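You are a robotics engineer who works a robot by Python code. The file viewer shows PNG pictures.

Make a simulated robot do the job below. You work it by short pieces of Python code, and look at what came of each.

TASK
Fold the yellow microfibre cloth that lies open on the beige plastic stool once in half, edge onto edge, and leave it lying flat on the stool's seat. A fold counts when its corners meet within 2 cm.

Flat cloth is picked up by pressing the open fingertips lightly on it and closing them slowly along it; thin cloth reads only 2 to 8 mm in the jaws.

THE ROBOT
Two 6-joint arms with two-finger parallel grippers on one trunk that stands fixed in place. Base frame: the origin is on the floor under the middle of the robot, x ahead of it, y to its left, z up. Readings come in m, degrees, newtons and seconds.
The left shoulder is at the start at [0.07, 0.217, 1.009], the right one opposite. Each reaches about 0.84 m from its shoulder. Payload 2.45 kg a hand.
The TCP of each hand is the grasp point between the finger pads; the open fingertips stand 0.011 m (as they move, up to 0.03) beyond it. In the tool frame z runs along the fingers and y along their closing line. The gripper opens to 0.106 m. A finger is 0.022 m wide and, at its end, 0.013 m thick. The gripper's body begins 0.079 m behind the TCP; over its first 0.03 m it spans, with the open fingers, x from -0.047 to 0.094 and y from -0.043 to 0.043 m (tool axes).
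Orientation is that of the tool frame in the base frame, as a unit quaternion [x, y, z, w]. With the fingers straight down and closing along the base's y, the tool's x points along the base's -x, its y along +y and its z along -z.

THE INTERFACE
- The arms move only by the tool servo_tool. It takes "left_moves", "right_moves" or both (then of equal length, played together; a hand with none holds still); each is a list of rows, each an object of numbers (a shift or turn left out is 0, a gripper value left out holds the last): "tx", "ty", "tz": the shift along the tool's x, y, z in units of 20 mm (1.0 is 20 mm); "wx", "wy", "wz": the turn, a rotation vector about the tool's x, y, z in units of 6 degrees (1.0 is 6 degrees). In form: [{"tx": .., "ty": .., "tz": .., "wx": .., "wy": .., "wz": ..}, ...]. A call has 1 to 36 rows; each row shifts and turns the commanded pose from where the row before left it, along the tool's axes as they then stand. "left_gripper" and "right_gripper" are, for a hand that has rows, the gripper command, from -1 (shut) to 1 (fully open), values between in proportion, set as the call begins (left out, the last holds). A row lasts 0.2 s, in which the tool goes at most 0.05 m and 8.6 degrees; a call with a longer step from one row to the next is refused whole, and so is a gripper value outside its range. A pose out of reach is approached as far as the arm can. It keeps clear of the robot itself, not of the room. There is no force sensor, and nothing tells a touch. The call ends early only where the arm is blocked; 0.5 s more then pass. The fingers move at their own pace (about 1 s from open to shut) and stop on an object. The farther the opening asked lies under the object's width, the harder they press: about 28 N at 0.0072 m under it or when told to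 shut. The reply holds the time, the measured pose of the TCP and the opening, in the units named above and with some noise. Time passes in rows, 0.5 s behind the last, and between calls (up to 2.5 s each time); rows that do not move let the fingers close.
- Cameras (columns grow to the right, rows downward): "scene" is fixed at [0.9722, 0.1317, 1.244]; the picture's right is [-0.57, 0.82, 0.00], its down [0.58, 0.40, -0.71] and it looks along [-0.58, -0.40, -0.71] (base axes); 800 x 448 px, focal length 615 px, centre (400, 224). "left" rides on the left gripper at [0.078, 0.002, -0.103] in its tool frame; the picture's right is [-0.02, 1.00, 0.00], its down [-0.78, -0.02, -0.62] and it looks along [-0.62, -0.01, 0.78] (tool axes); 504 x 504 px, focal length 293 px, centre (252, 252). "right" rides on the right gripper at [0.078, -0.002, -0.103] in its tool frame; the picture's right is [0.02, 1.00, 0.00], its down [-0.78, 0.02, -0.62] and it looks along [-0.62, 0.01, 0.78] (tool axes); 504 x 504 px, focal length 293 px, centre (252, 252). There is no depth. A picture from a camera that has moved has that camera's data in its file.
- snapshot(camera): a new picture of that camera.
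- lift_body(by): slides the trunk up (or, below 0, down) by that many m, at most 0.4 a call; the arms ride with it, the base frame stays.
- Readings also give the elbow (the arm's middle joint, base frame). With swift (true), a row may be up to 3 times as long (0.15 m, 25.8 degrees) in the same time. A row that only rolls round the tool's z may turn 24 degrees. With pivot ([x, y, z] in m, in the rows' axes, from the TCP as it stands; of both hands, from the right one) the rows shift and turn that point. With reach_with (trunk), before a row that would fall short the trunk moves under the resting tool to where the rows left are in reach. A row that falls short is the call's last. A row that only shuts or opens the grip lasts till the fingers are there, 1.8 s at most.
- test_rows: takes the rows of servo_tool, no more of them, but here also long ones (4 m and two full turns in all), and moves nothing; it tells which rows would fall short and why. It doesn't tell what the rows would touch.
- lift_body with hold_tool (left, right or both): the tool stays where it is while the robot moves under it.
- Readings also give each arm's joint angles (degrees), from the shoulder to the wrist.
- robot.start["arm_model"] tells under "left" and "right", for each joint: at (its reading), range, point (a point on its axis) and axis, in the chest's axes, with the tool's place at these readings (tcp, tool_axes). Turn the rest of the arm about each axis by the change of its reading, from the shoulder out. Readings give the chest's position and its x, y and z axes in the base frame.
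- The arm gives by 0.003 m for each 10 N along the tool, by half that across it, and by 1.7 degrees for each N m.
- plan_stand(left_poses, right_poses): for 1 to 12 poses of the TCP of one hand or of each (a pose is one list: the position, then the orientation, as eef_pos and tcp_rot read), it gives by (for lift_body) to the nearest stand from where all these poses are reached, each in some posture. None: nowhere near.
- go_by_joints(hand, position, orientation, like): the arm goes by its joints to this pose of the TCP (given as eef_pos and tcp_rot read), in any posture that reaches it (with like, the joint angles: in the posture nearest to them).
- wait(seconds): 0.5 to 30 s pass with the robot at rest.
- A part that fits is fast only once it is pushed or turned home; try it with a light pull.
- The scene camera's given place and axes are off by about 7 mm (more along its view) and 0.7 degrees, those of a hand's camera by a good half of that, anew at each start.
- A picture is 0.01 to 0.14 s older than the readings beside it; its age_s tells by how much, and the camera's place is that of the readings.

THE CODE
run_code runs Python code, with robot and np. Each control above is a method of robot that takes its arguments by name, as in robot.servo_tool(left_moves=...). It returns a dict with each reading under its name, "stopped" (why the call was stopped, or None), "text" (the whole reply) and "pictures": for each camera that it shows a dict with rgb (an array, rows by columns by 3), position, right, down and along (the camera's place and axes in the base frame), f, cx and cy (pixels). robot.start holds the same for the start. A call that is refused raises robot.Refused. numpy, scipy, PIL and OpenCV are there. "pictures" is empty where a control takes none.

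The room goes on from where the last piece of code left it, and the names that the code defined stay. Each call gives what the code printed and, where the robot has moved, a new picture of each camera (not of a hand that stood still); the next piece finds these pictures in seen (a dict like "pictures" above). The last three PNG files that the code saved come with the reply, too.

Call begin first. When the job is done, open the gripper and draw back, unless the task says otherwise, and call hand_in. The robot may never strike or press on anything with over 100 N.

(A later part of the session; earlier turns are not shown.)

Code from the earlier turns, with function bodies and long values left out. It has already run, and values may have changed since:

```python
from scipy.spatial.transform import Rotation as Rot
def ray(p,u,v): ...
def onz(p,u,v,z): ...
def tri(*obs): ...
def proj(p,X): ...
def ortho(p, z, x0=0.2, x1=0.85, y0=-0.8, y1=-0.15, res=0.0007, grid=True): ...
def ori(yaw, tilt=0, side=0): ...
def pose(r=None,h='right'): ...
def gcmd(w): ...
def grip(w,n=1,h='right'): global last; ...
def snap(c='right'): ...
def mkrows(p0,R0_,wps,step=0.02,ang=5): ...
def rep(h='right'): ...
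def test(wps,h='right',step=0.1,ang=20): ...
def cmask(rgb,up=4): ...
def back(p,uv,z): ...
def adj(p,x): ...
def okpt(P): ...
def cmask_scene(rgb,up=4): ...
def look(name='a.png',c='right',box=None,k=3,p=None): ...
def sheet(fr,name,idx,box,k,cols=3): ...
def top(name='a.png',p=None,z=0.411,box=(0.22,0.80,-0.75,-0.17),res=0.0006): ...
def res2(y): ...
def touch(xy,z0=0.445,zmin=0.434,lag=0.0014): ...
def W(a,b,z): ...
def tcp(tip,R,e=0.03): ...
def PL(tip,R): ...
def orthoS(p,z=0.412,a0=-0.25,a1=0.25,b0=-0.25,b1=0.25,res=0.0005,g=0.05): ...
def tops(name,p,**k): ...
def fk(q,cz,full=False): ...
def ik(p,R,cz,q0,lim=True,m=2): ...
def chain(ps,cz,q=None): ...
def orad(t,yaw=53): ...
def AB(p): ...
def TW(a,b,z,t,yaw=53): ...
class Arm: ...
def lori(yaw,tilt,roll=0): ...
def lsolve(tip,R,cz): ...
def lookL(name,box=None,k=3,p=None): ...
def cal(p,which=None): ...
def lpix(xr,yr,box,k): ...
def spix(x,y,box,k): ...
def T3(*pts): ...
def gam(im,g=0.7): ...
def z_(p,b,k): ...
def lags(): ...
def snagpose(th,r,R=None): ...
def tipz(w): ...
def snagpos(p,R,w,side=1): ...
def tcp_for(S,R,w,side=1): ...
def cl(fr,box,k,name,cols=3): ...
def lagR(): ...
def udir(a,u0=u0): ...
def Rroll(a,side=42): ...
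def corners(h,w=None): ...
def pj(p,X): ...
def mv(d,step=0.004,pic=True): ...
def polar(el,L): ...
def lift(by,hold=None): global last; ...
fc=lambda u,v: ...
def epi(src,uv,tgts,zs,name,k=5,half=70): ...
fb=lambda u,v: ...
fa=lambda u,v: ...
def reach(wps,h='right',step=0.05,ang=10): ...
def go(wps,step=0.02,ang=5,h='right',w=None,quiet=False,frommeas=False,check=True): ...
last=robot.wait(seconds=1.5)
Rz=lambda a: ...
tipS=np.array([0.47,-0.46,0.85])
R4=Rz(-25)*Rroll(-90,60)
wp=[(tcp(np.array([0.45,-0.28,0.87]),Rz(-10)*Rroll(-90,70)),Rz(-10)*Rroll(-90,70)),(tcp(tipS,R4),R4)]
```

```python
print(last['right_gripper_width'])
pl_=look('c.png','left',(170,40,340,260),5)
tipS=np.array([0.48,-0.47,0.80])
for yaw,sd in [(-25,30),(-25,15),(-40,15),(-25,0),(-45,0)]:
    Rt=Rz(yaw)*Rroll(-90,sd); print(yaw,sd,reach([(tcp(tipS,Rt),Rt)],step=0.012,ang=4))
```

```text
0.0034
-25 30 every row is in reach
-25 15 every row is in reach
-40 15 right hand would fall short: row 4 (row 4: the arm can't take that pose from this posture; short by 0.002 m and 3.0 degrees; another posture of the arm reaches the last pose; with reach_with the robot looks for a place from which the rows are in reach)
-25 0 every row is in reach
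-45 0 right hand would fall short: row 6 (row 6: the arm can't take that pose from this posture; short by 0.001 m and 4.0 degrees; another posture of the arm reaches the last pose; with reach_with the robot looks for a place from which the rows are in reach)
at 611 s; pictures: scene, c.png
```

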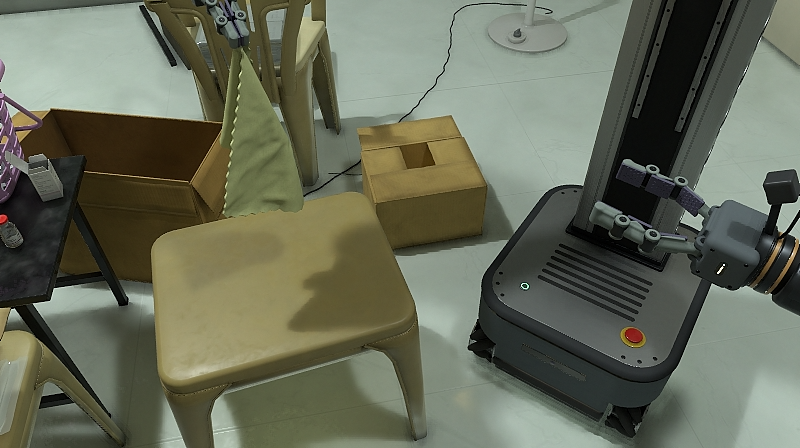

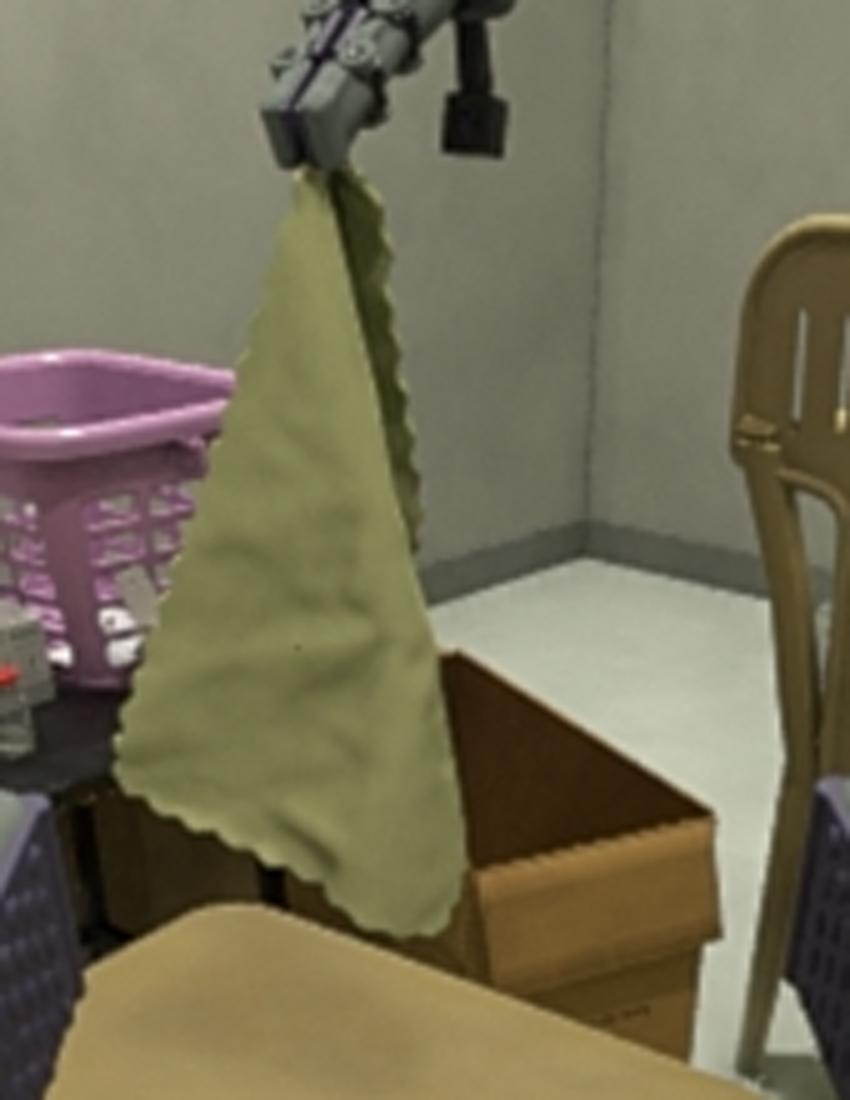

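```python
tipS=np.array([0.49,-0.48,0.775])
Rt=Rz(-25)*Rroll(-90,25)
go([(tcp(tipS,Rt),Rt)],step=0.008,ang=3)
ps=look('a.png','scene',(120,30,420,340),3.5); pr=look('b.png','right',(100,0,400,300),4); pl_=look('c.png','left',(170,70,340,290),5)
```

```text
right pos [ 0.4808 -0.4908  0.8026] err [-3.8418  0.6907  0.4108] rot err [0.2 0.1 0. ] w 0.001 J [13.5, 61.0, 0.0, 75.3, 83.4, -90.4, -76.5] elb [0.1296, -0.4761, 0.9801] chest 1.1149 stop None
at 618 s; pictures: scene, right, a.png, b.png, c.png
```

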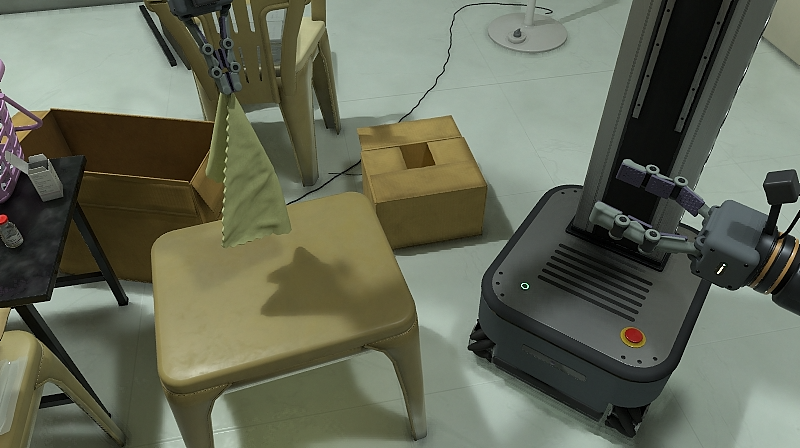

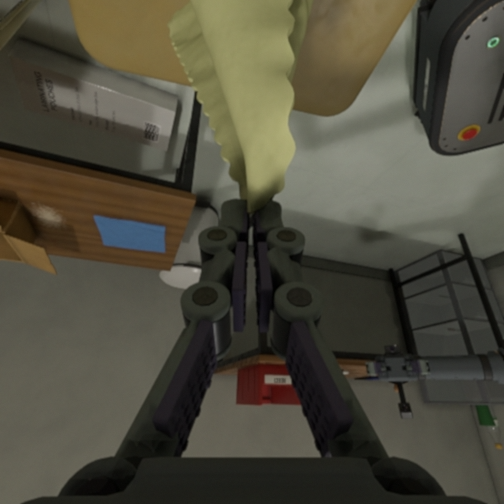

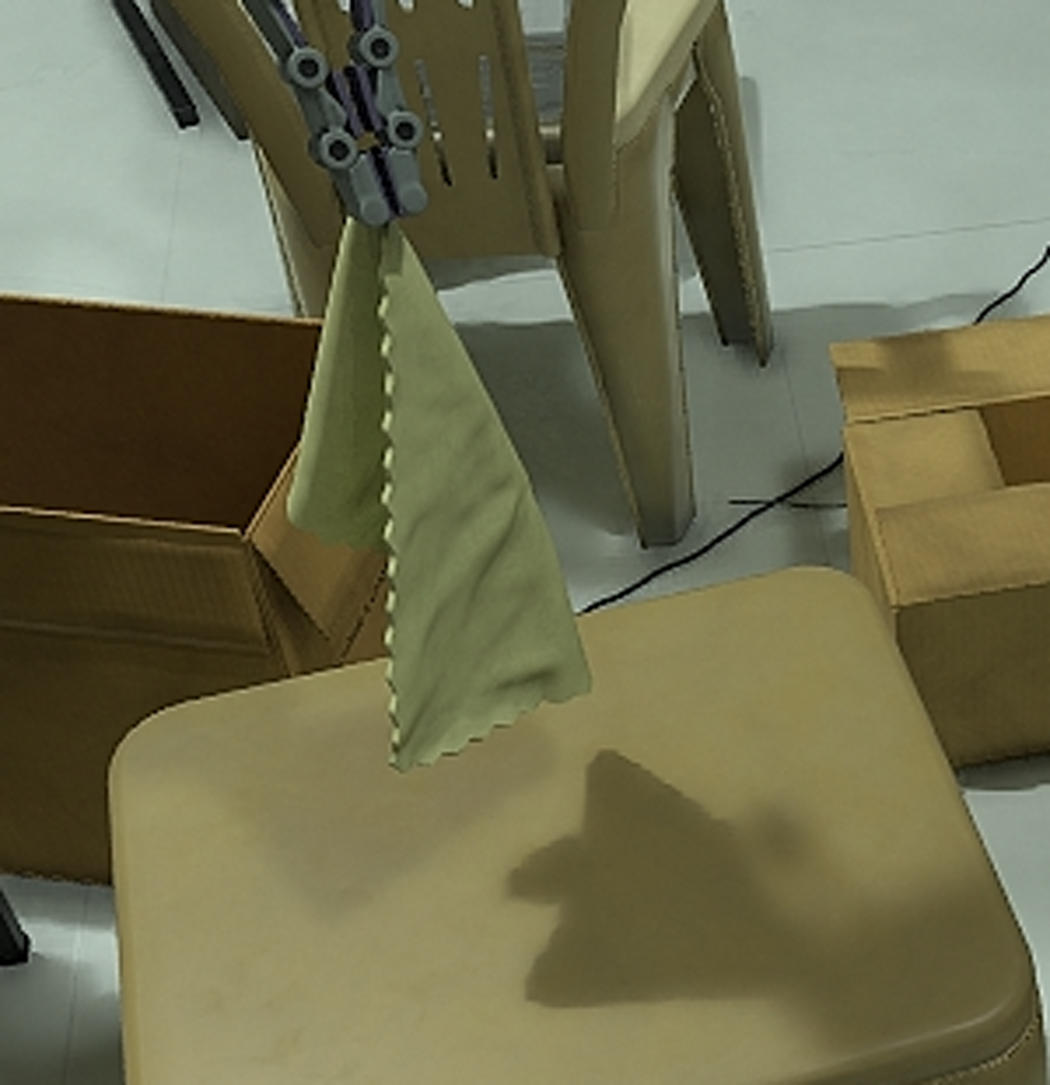

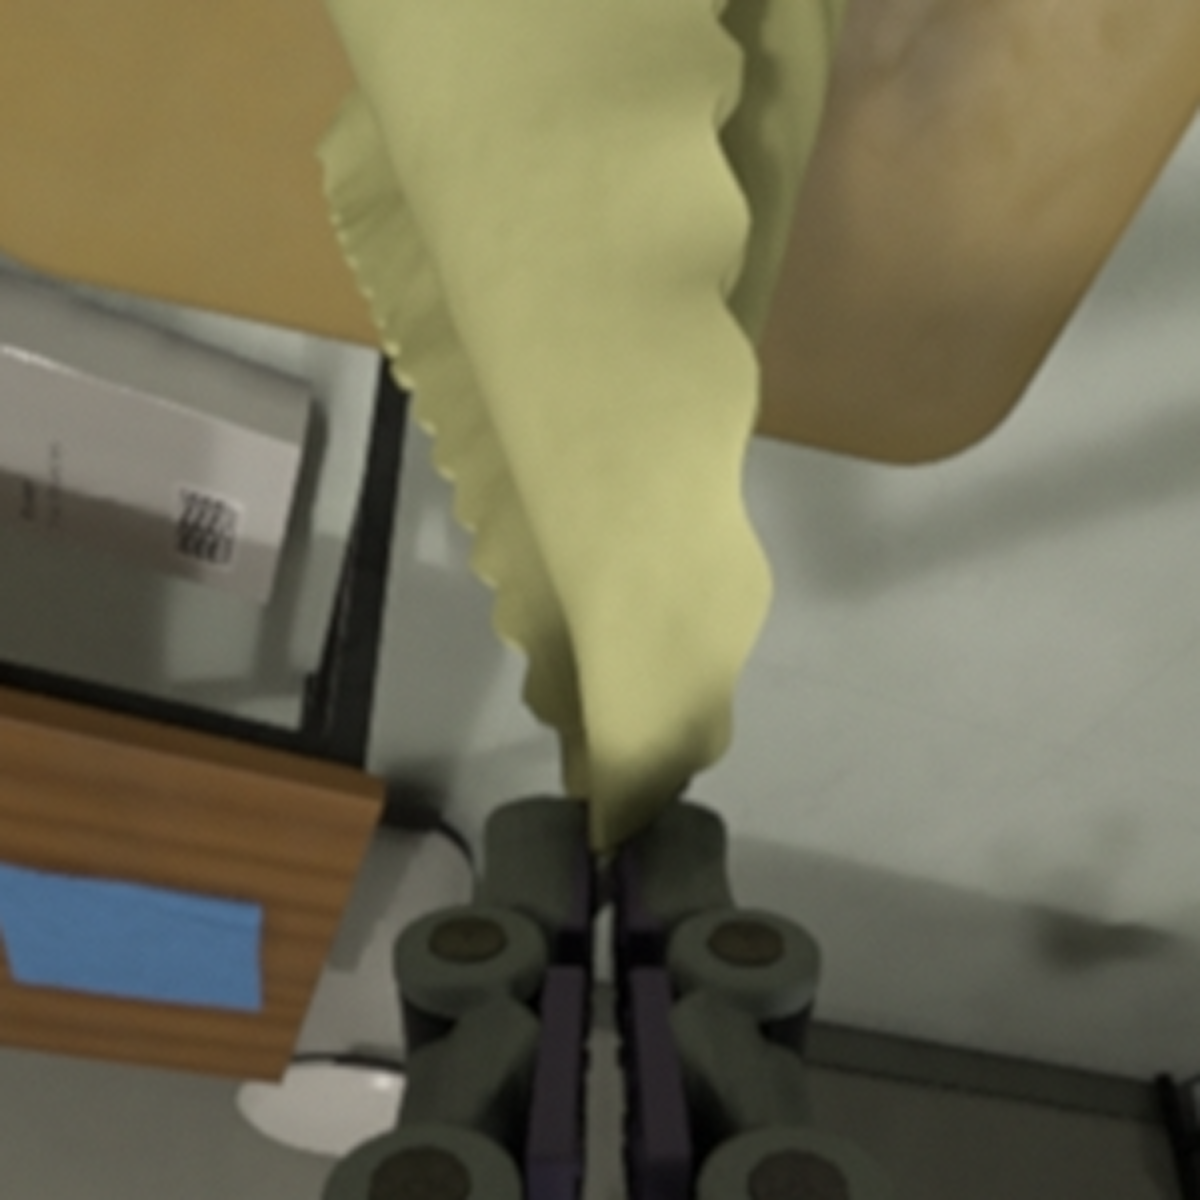

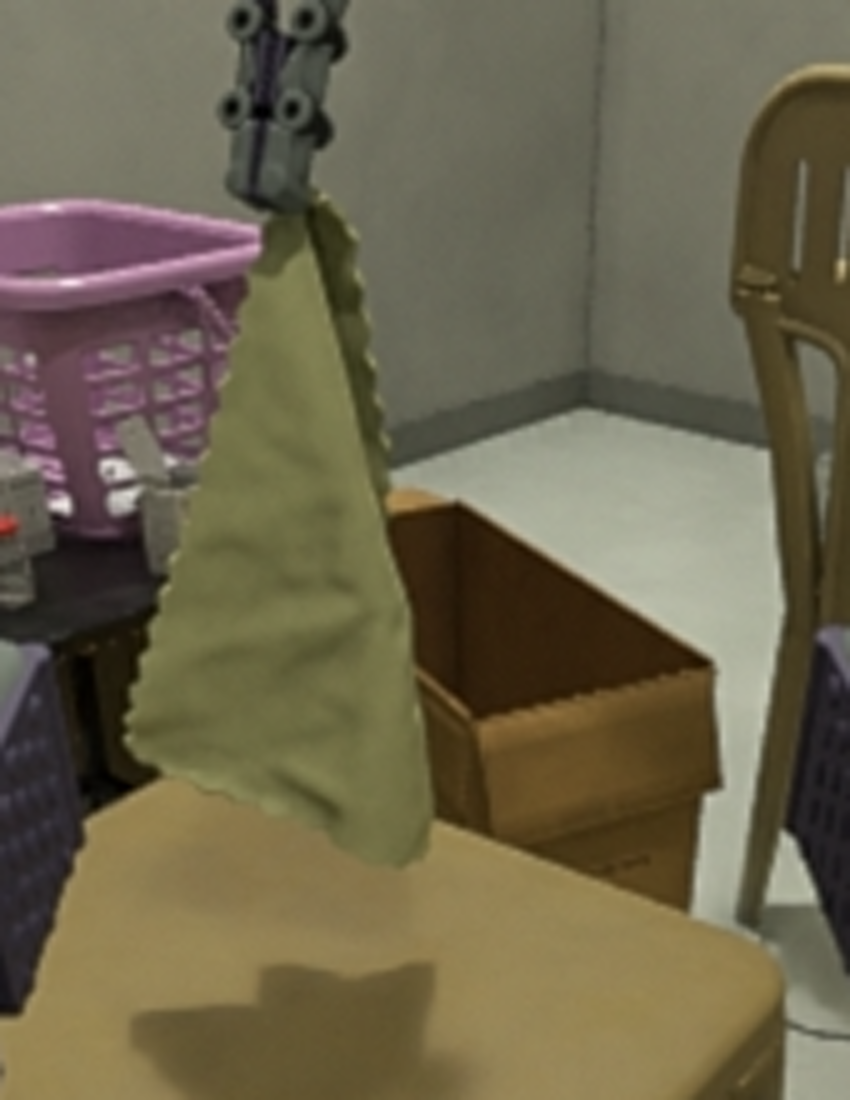

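```python
Sx=cal(ps)
print('K3',tri((Sx,286,230),(pl_,250,243.6)),'K4',tri((Sx,234,250),(pl_,196,221)))
print('K2 ridge',tri((Sx,120+290/3.5,30+515/3.5),(pl_,170+330/5,70+490/5)))
K1e=W(-0.225,0.07,0.425); K3s=W(0.075,-0.13,0.75); print(K1e,K3s)
for sd in (0,15,25):
  for yw in (-55,-70):
    Rt=Rz(yw)*Rroll(-90,sd); print(yw,sd,reach([(tcp(np.array([0.49,-0.52,0.76]),Rz(yw*0.7)*Rroll(-90,sd*0.5+10)),Rz(yw*0.7)*Rroll(-90,sd*0.5+10)),(tcp(K3s+[0,0,0.005],Rt),Rt)],step=0.012,ang=4)[:150])
```

```text
K3 (array([ 0.4396, -0.482 ,  0.4609]), [np.float64(0.0017211046102806147), np.float64(0.0017211046102805748)]) K4 (array([ 0.5696, -0.4616,  0.5393]), [np.float64(0.0030494056697277657), np.float64(0.0030494056697277965)])
K2 ridge (array([ 0.4906, -0.5881,  0.6068]), [np.float64(0.028114084664441735), np.float64(0.028114084664441815)])
[ 0.3674 -0.2637  0.425 ] [ 0.4867 -0.604   0.75  ]
-55 0 every row is in reach
-70 0 every row is in reach
-55 15 every row is in reach
-70 15 every row is in reach
-55 25 every row is in reach
-70 25 every row is in reach
at 621 s; pictures: scene
```

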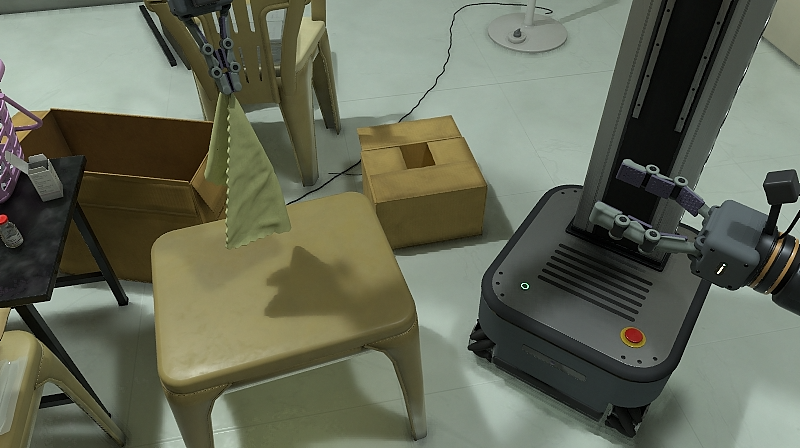

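```python
Ra=ori(20,15,-20)
Rm=Rz(-50)*Rroll(-90,20)
P0=np.array([0.52,-0.625,0.755])
wp=[(tcp(np.array([0.50,-0.53,0.765]),Rm),Rm),(tcp(P0,Ra),Ra)]
print(reach(wp,step=0.008,ang=3))
go(wp,step=0.008,ang=3)
last=robot.wait(seconds=2)
ps=look('a.png','scene',(100,30,420,340),3.5); pr=look('b.png','right',(50,0,450,300),3); pl_=look('c.png','left',(170,70,340,290),5)
```

```text
every row is in reach
right pos [ 0.5063 -0.618   0.782 ] err [-3.0139  0.3424 -0.2302] rot err [ 0.1  0.2 -0.1] w 0.0011 J [6.5, 63.8, 0.0, 78.3, 53.6, -68.3, -31.2] elb [0.1133, -0.4851, 0.9868] chest 1.1149 stop None
at 632 s; pictures: scene, right, a.png, b.png, c.png
```

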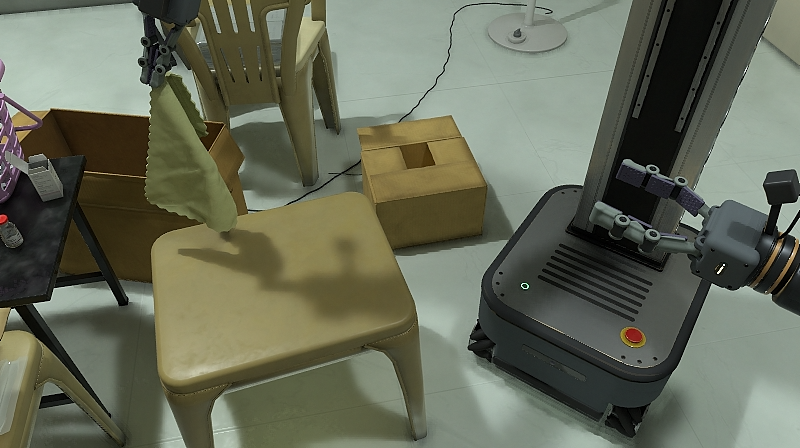

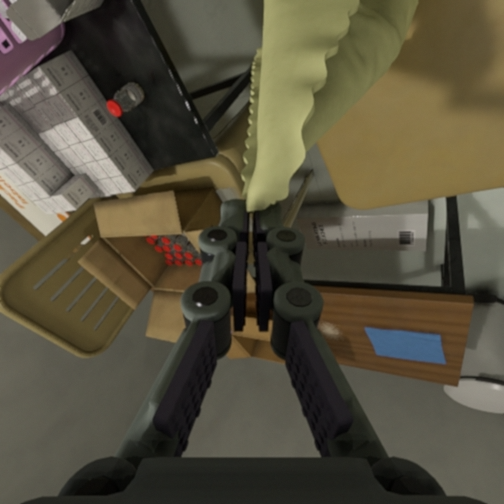

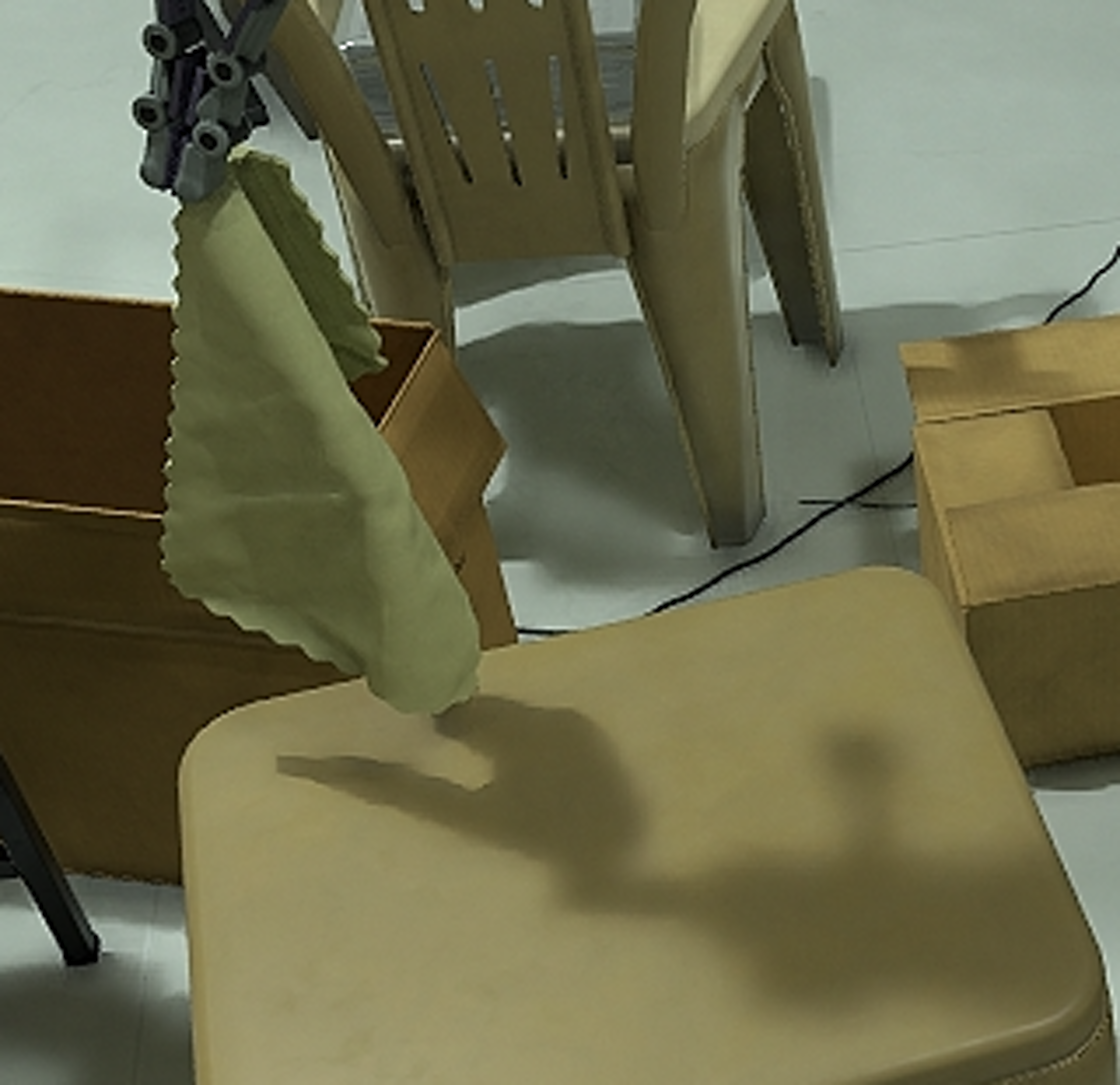

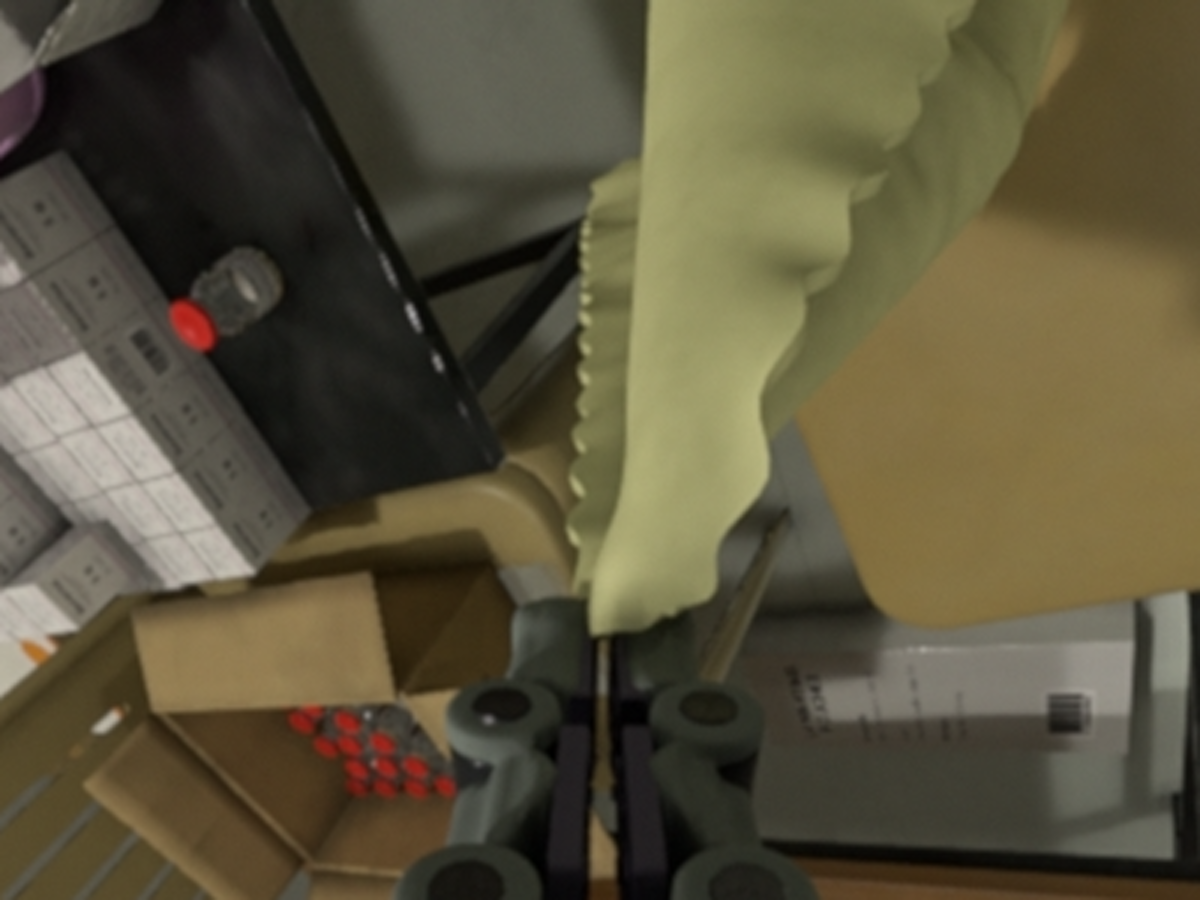

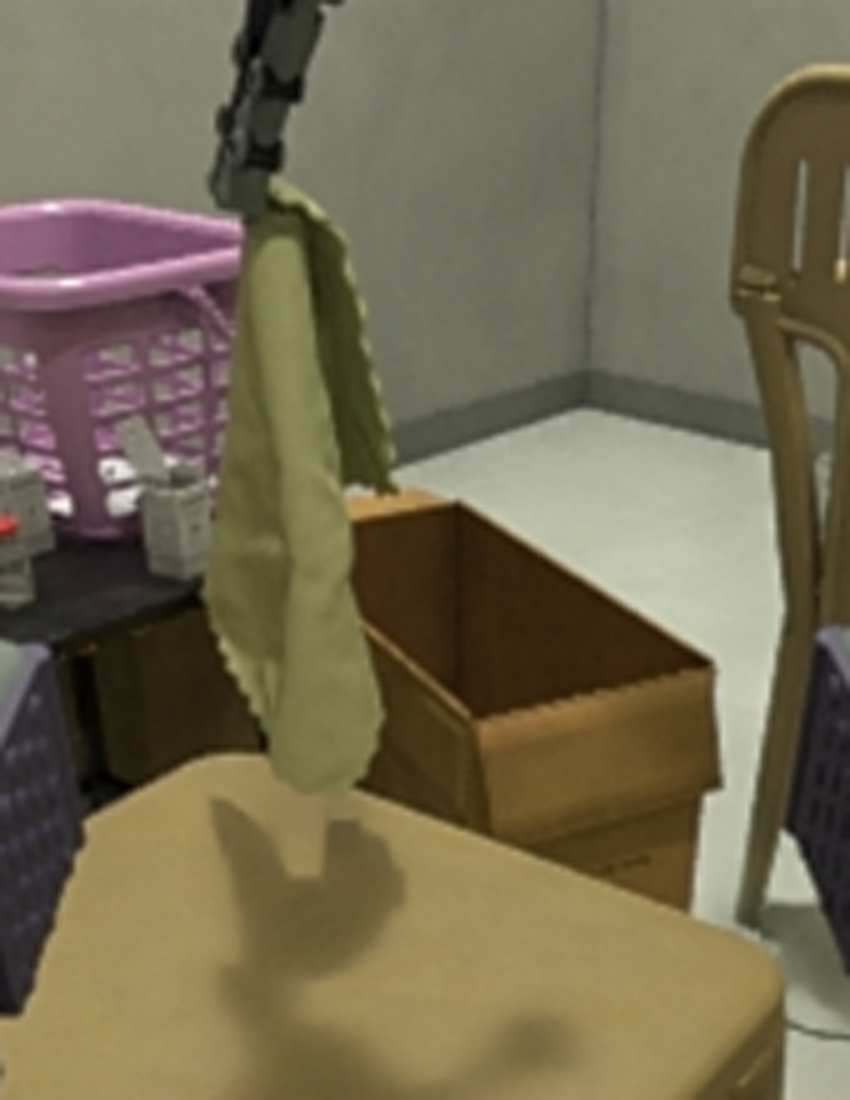

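```python
Ra=ori(42,10,-15)
P0=np.array([0.515,-0.615,0.75]); P1=W(-0.225,0.07,0.43)
go([(tcp(P0,Ra),Ra)],step=0.008,ang=2.5)
fs=[snap('scene')['rgb']];fl=[snap('left')['rgb']]
d=(P1-P0); d[2]=0; d/=np.linalg.norm(d)
def PP(s,z): return np.array([P0[0]+d[0]*s,P0[1]+d[1]*s,z])
for s,z in [(0.025,0.72),(0.07,0.685),(0.12,0.645)]:
    go([(tcp(PP(s,z),Ra),Ra)],step=0.008); fs.append(snap('scene')['rgb']);fl.append(snap('left')['rgb'])
cl(fs,(120,50,380,340),2.5,'a.png',2); cl(fl,(170,100,320,280),4,'b.png',2)
```

```text
right pos [ 0.5022 -0.6114  0.7788] err [-3.812   1.4033  0.2625] rot err [ 0.2 -0.  -0.3] w 0.0011 J [14.1, 60.7, 0.0, 70.4, 59.1, -76.0, -60.2] elb [0.1339, -0.4759, 0.9814] chest 1.1149 stop None
right pos [ 0.4933 -0.5894  0.7488] err [-3.0304  0.354   0.2625] rot err [ 0.2  0.1 -0.4] w 0.0011 J [7.0, 60.6, 0.0, 75.4, 59.6, -71.7, -55.6] elb [0.1172, -0.4765, 0.9746] chest 1.1149 stop None
right pos [ 0.4755 -0.5471  0.7136] err [-3.4035  1.1655  0.0625] rot err [ 0.2 -0.  -0.3] w 0.0011 J [-2.7, 60.6, 0.0, 84.0, 58.2, -66.6, -47.6] elb [0.0917, -0.4752, 0.967] chest 1.1149 stop None
right pos [ 0.4549 -0.5011  0.6751] err [-4.6403  1.067   1.5625] rot err [ 0.2 -0.  -0.3] w 0.0011 J [-9.5, 56.7, 0.0, 91.1, 51.6, -63.8, -40.5] elb [0.0733, -0.4649, 0.9476] chest 1.1149 stop None
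at 642 s; pictures: scene, right, a.png, b.png
```

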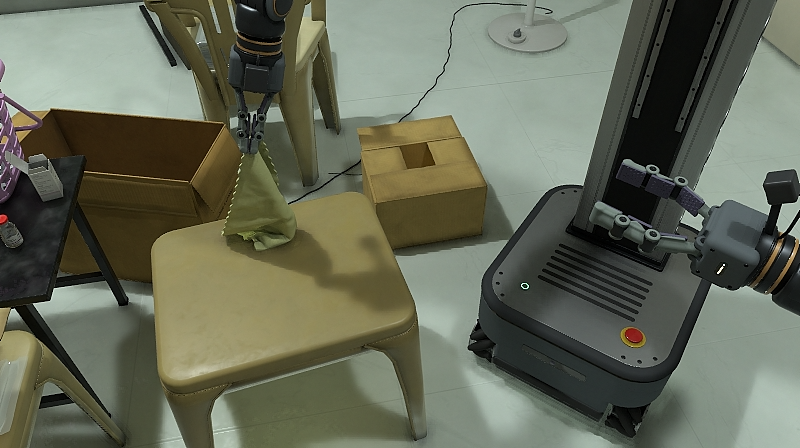

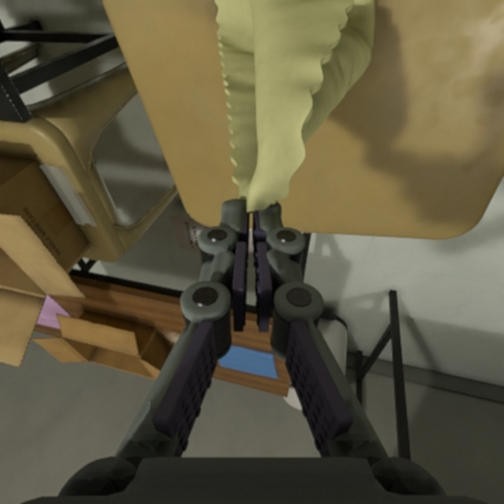

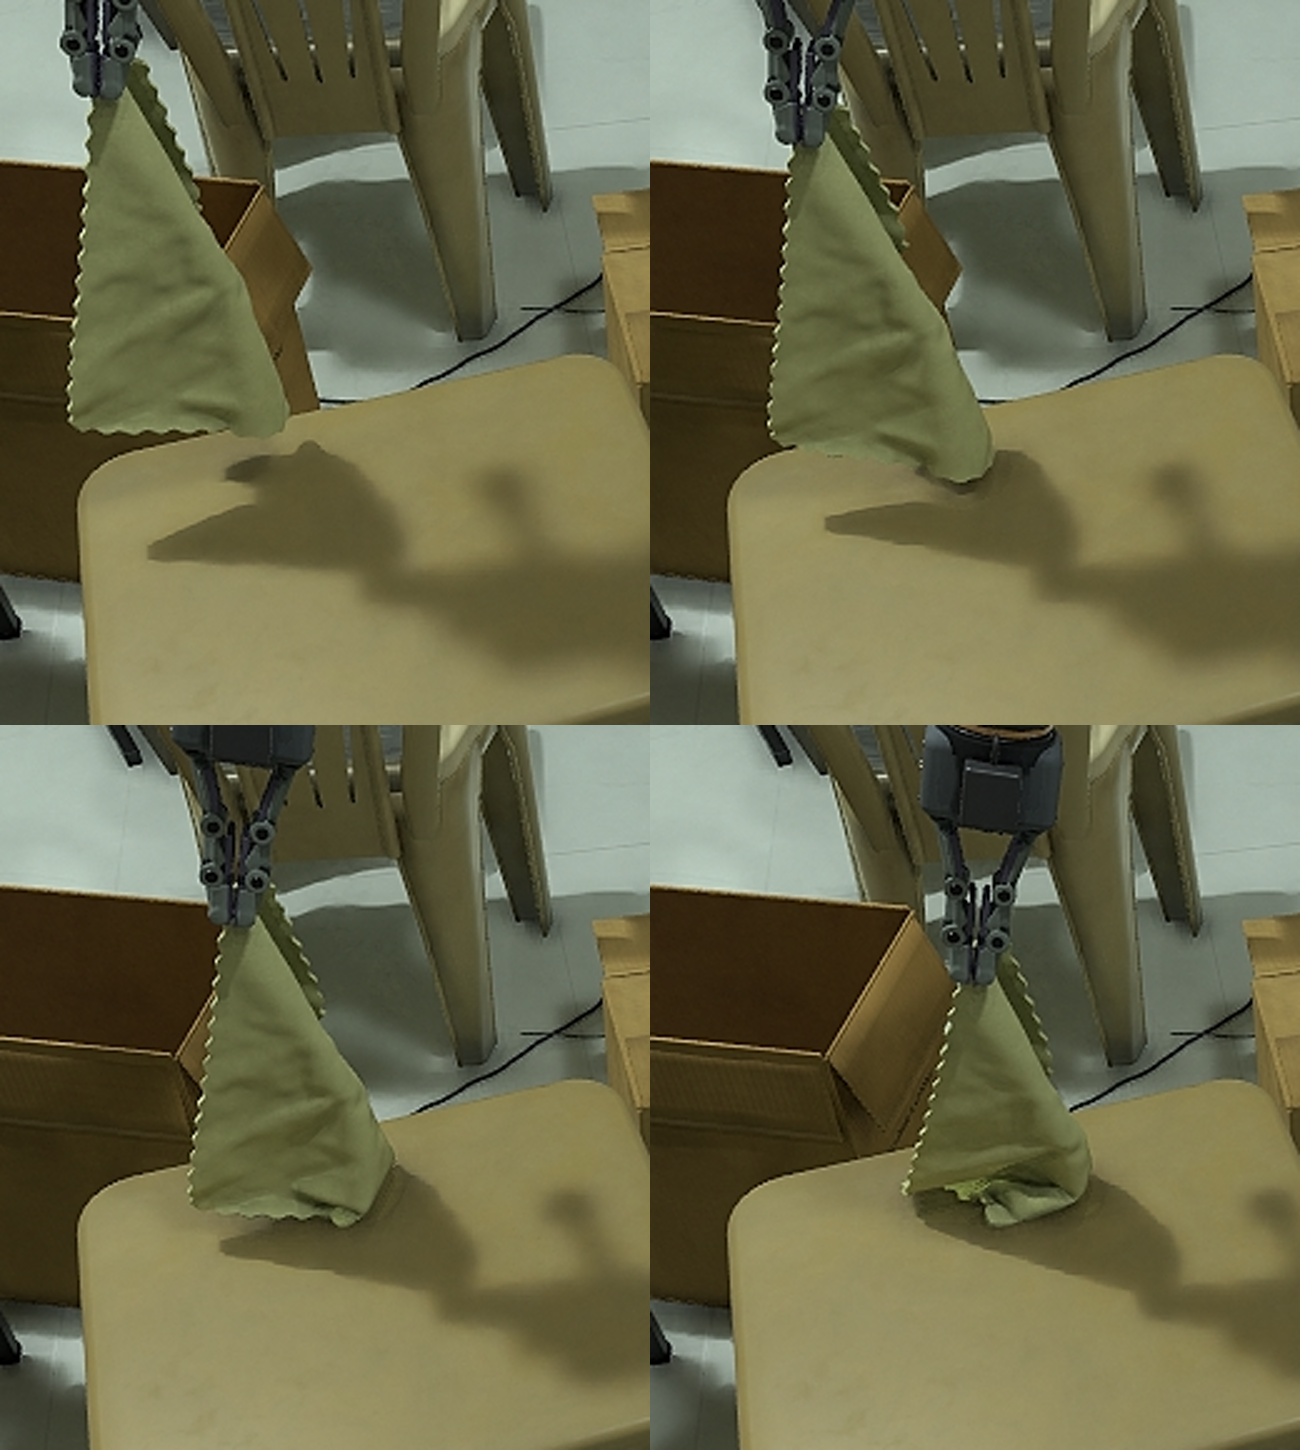

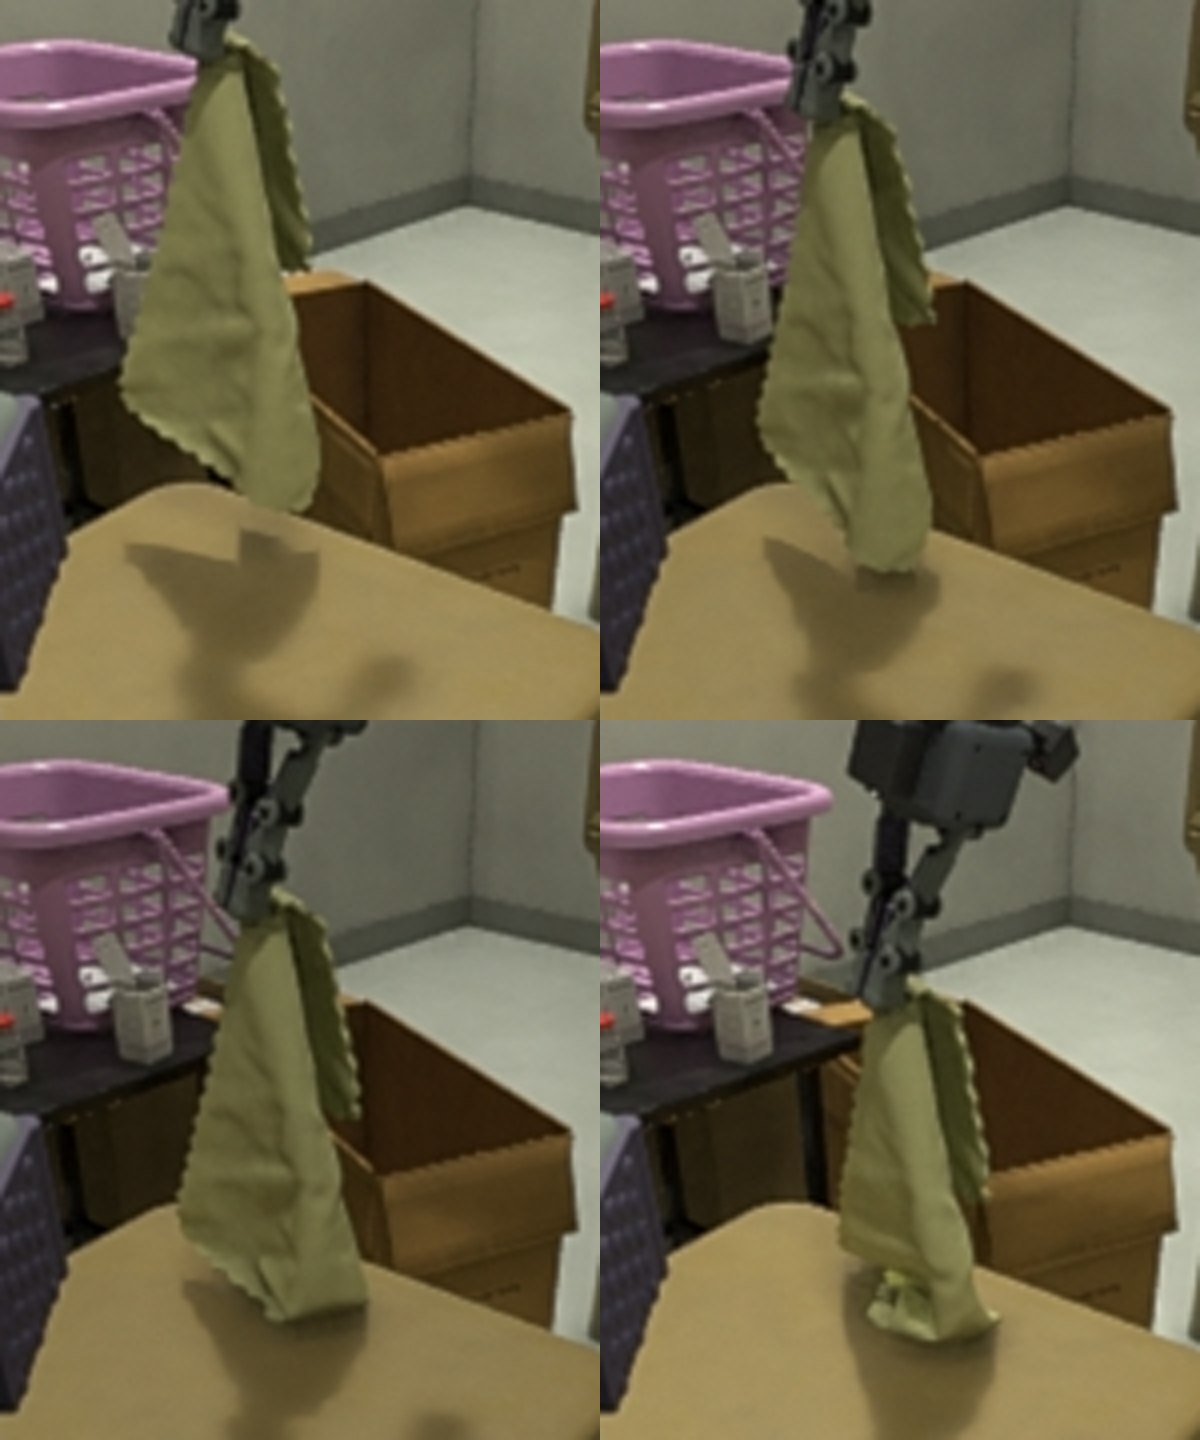

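```python
fs=[];fl=[]
for s,z in [(0.16,0.645),(0.20,0.64)]:
    go([(tcp(PP(s,z),Ra),Ra)],step=0.008); fs.append(snap('scene')['rgb']);fl.append(snap('left')['rgb'])
cl(fs,(170,90,400,330),3.2,'a.png',2); cl(fl,(170,130,330,300),4.5,'b.png',2)
```

```text
right pos [ 0.4389 -0.4646  0.6746] err [-5.1497  0.6883  1.0625] rot err [ 0.2 -0.  -0.3] w 0.0011 J [-15.0, 57.7, 0.0, 99.4, 48.7, -63.5, -32.6] elb [0.054, -0.4682, 0.9545] chest 1.1149 stop None
right pos [ 0.4255 -0.4275  0.6695] err [-3.0591  0.9096  0.9625] rot err [ 0.2 -0.  -0.3] w 0.0011 J [-18.0, 54.9, 0.0, 105.8, 43.2, -65.5, -27.5] elb [0.0463, -0.462, 0.9437] chest 1.1147 stop None
at 648 s; pictures: scene, right, a.png, b.png
```

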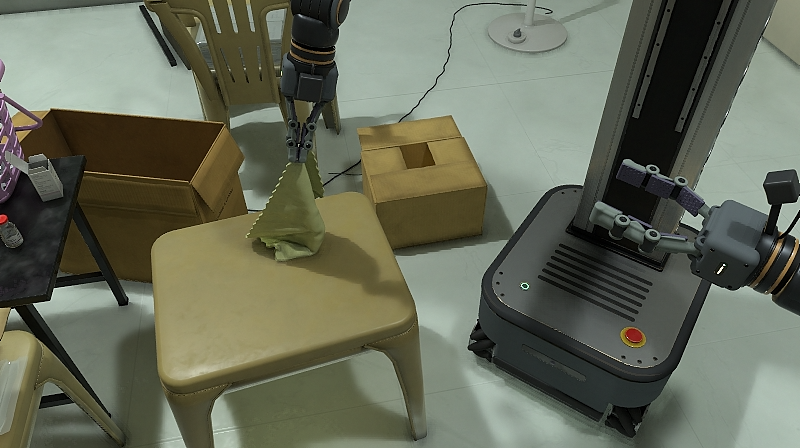

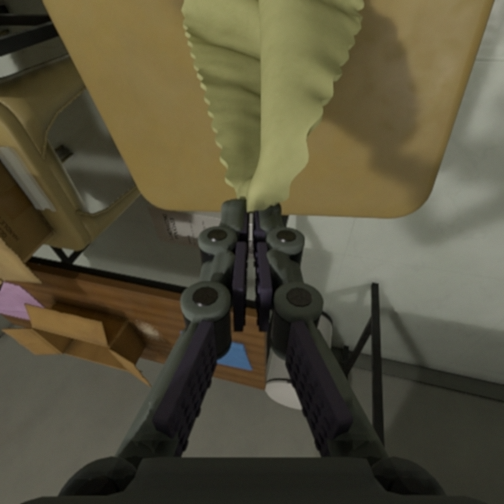

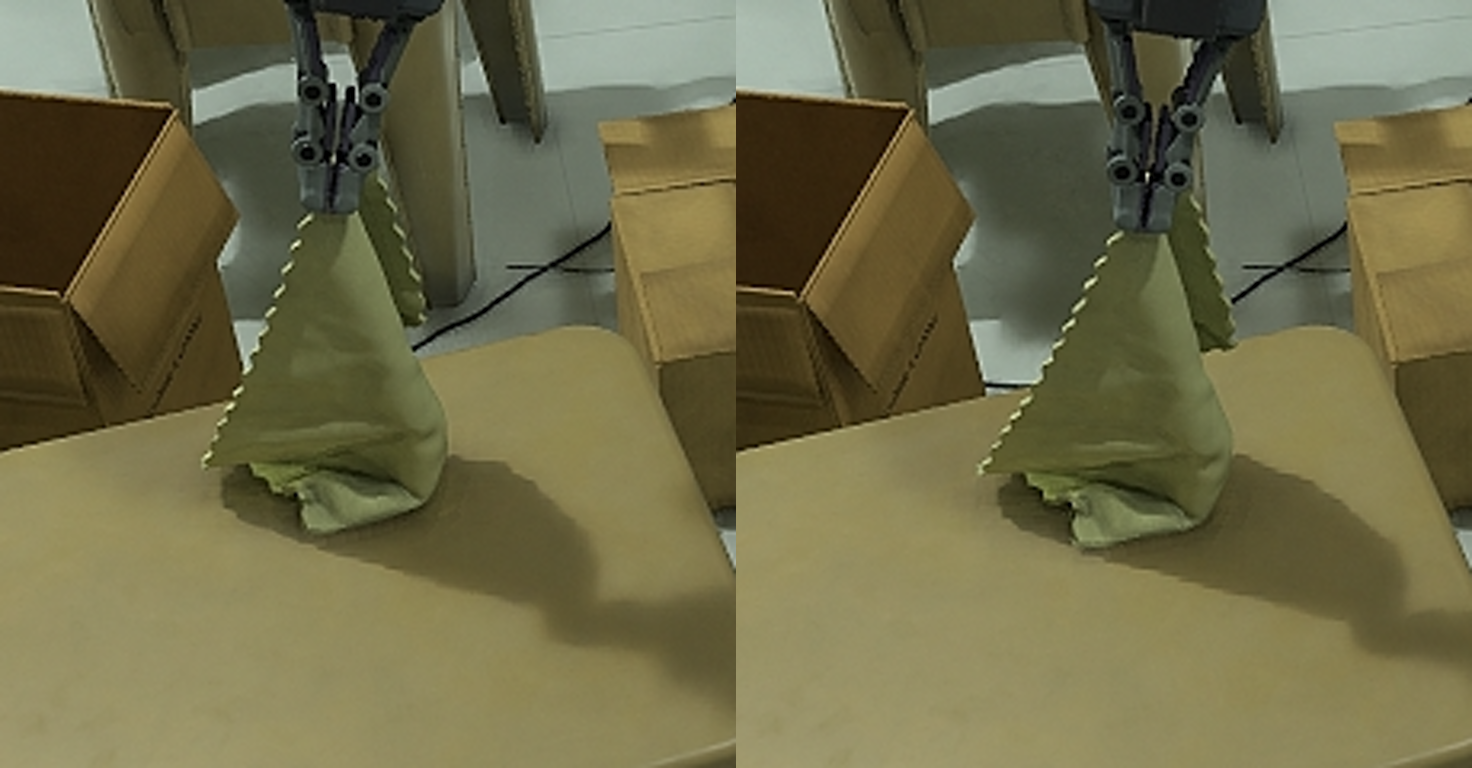

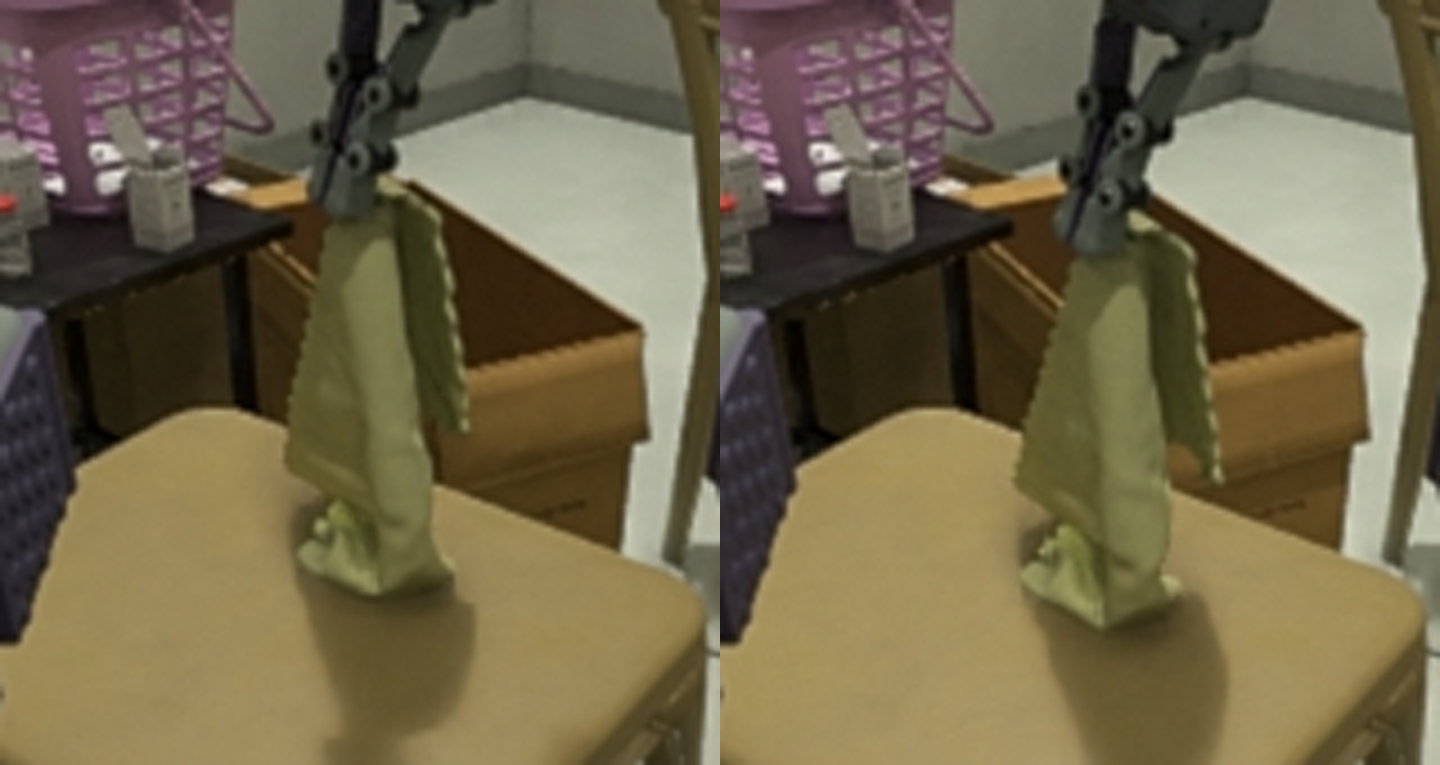

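```python
Rb=ori(60,0,0); Rc=ori(105,0,0)
wp=[(tcp(np.array([0.44,-0.44,0.70]),Ra),Ra),(tcp(np.array([0.44,-0.44,0.745]),Rb),Rb),(tcp(np.array([0.37,-0.415,0.745]),Rc),Rc)]
print(reach(wp,step=0.008,ang=3))
def arc(n=8,x0=0.31,L=0.32,z0=0.42):
    out=[]
    for th in np.linspace(15,88,n):
        Rr_=ori(105,0,-20*th/90); out.append((tcp(np.array([x0+L*np.sin(np.radians(th))*0.9,-0.415-0.013*th/90,z0+L*np.cos(np.radians(th))]),Rr_),Rr_))
    return out
print(robot.plan_stand(right_poses=[list(p)+list(R_.as_quat()) for p,R_ in arc()])['text'])
print(robot.plan_stand(right_poses=[list(p)+list(R_.as_quat()) for p,R_ in arc()[:5]])['text'])
print(robot.plan_stand(right_poses=[list(p)+list(R_.as_quat()) for p,R_ in arc()[4:]])['text'])
```

```text
right hand would fall short: row 29, 30, 31 (row 29: the arm can't take that pose from this posture; short by 0.004 m and 2.0 degrees; the last pose is in reach with the trunk moved by 0.05 m; with reach_with the robot looks for a place from which the rows are in reach)
by: -0.4
by: -0.3
by: -0.4
at 648 s; pictures: scene
```

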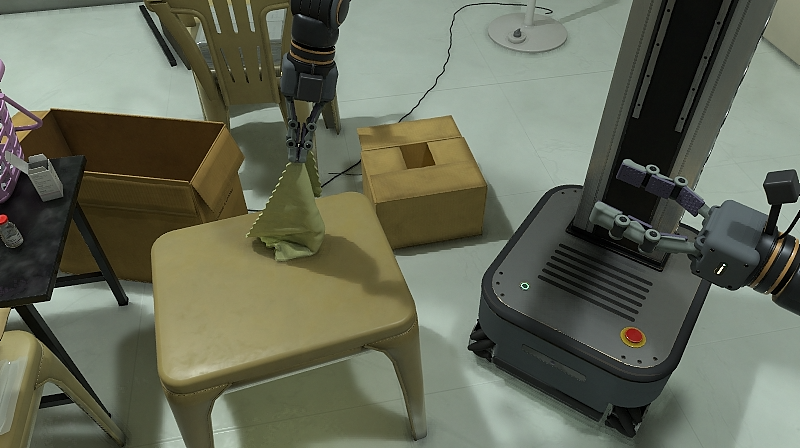

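```python
lift(0.06)
wp=[(tcp(np.array([0.44,-0.44,0.745]),Rb),Rb),(tcp(np.array([0.385,-0.42,0.745]),Rc),Rc)]
go(wp,step=0.008,ang=3)
last=robot.wait(seconds=2)
ps=look('a.png','scene',(200,30,460,340),3.5); pl_=look('c.png','left',(200,100,370,320),5)
```

```text
lifted 0.06010000000000004 None
left pos [0.4263 0.0602 0.8626] err [-0.4  0.2  2.5] rot err [ 0.5  0.2 -0. ] w 0.0693 J [0.6, 10.4, 0.0, 88.1, 105.0, -90.3, 88.9] elb [0.1047, 0.267, 0.8837] chest 1.1748 stop None
right pos [ 0.4249 -0.4274  0.7293] err [-3.6591  1.0096  0.6625] rot err [ 0.2 -0.  -0.3] w 0.0011 J [-17.9, 54.7, 0.0, 105.7, 43.1, -65.6, -27.6] elb [0.0459, -0.46, 1.0008] chest 1.1748 stop None
right pos [ 0.3814 -0.421   0.7747] err [-3.6 -1.  -0.3] rot err [ 0.3  0.4 -0.1] w 0.0011 J [-13.9, 63.8, 0.0, 107.7, 61.4, -84.6, -89.0] elb [0.0667, -0.4849, 1.0397] chest 1.1748 stop None
at 658 s; pictures: scene, right, left, a.png, c.png
```

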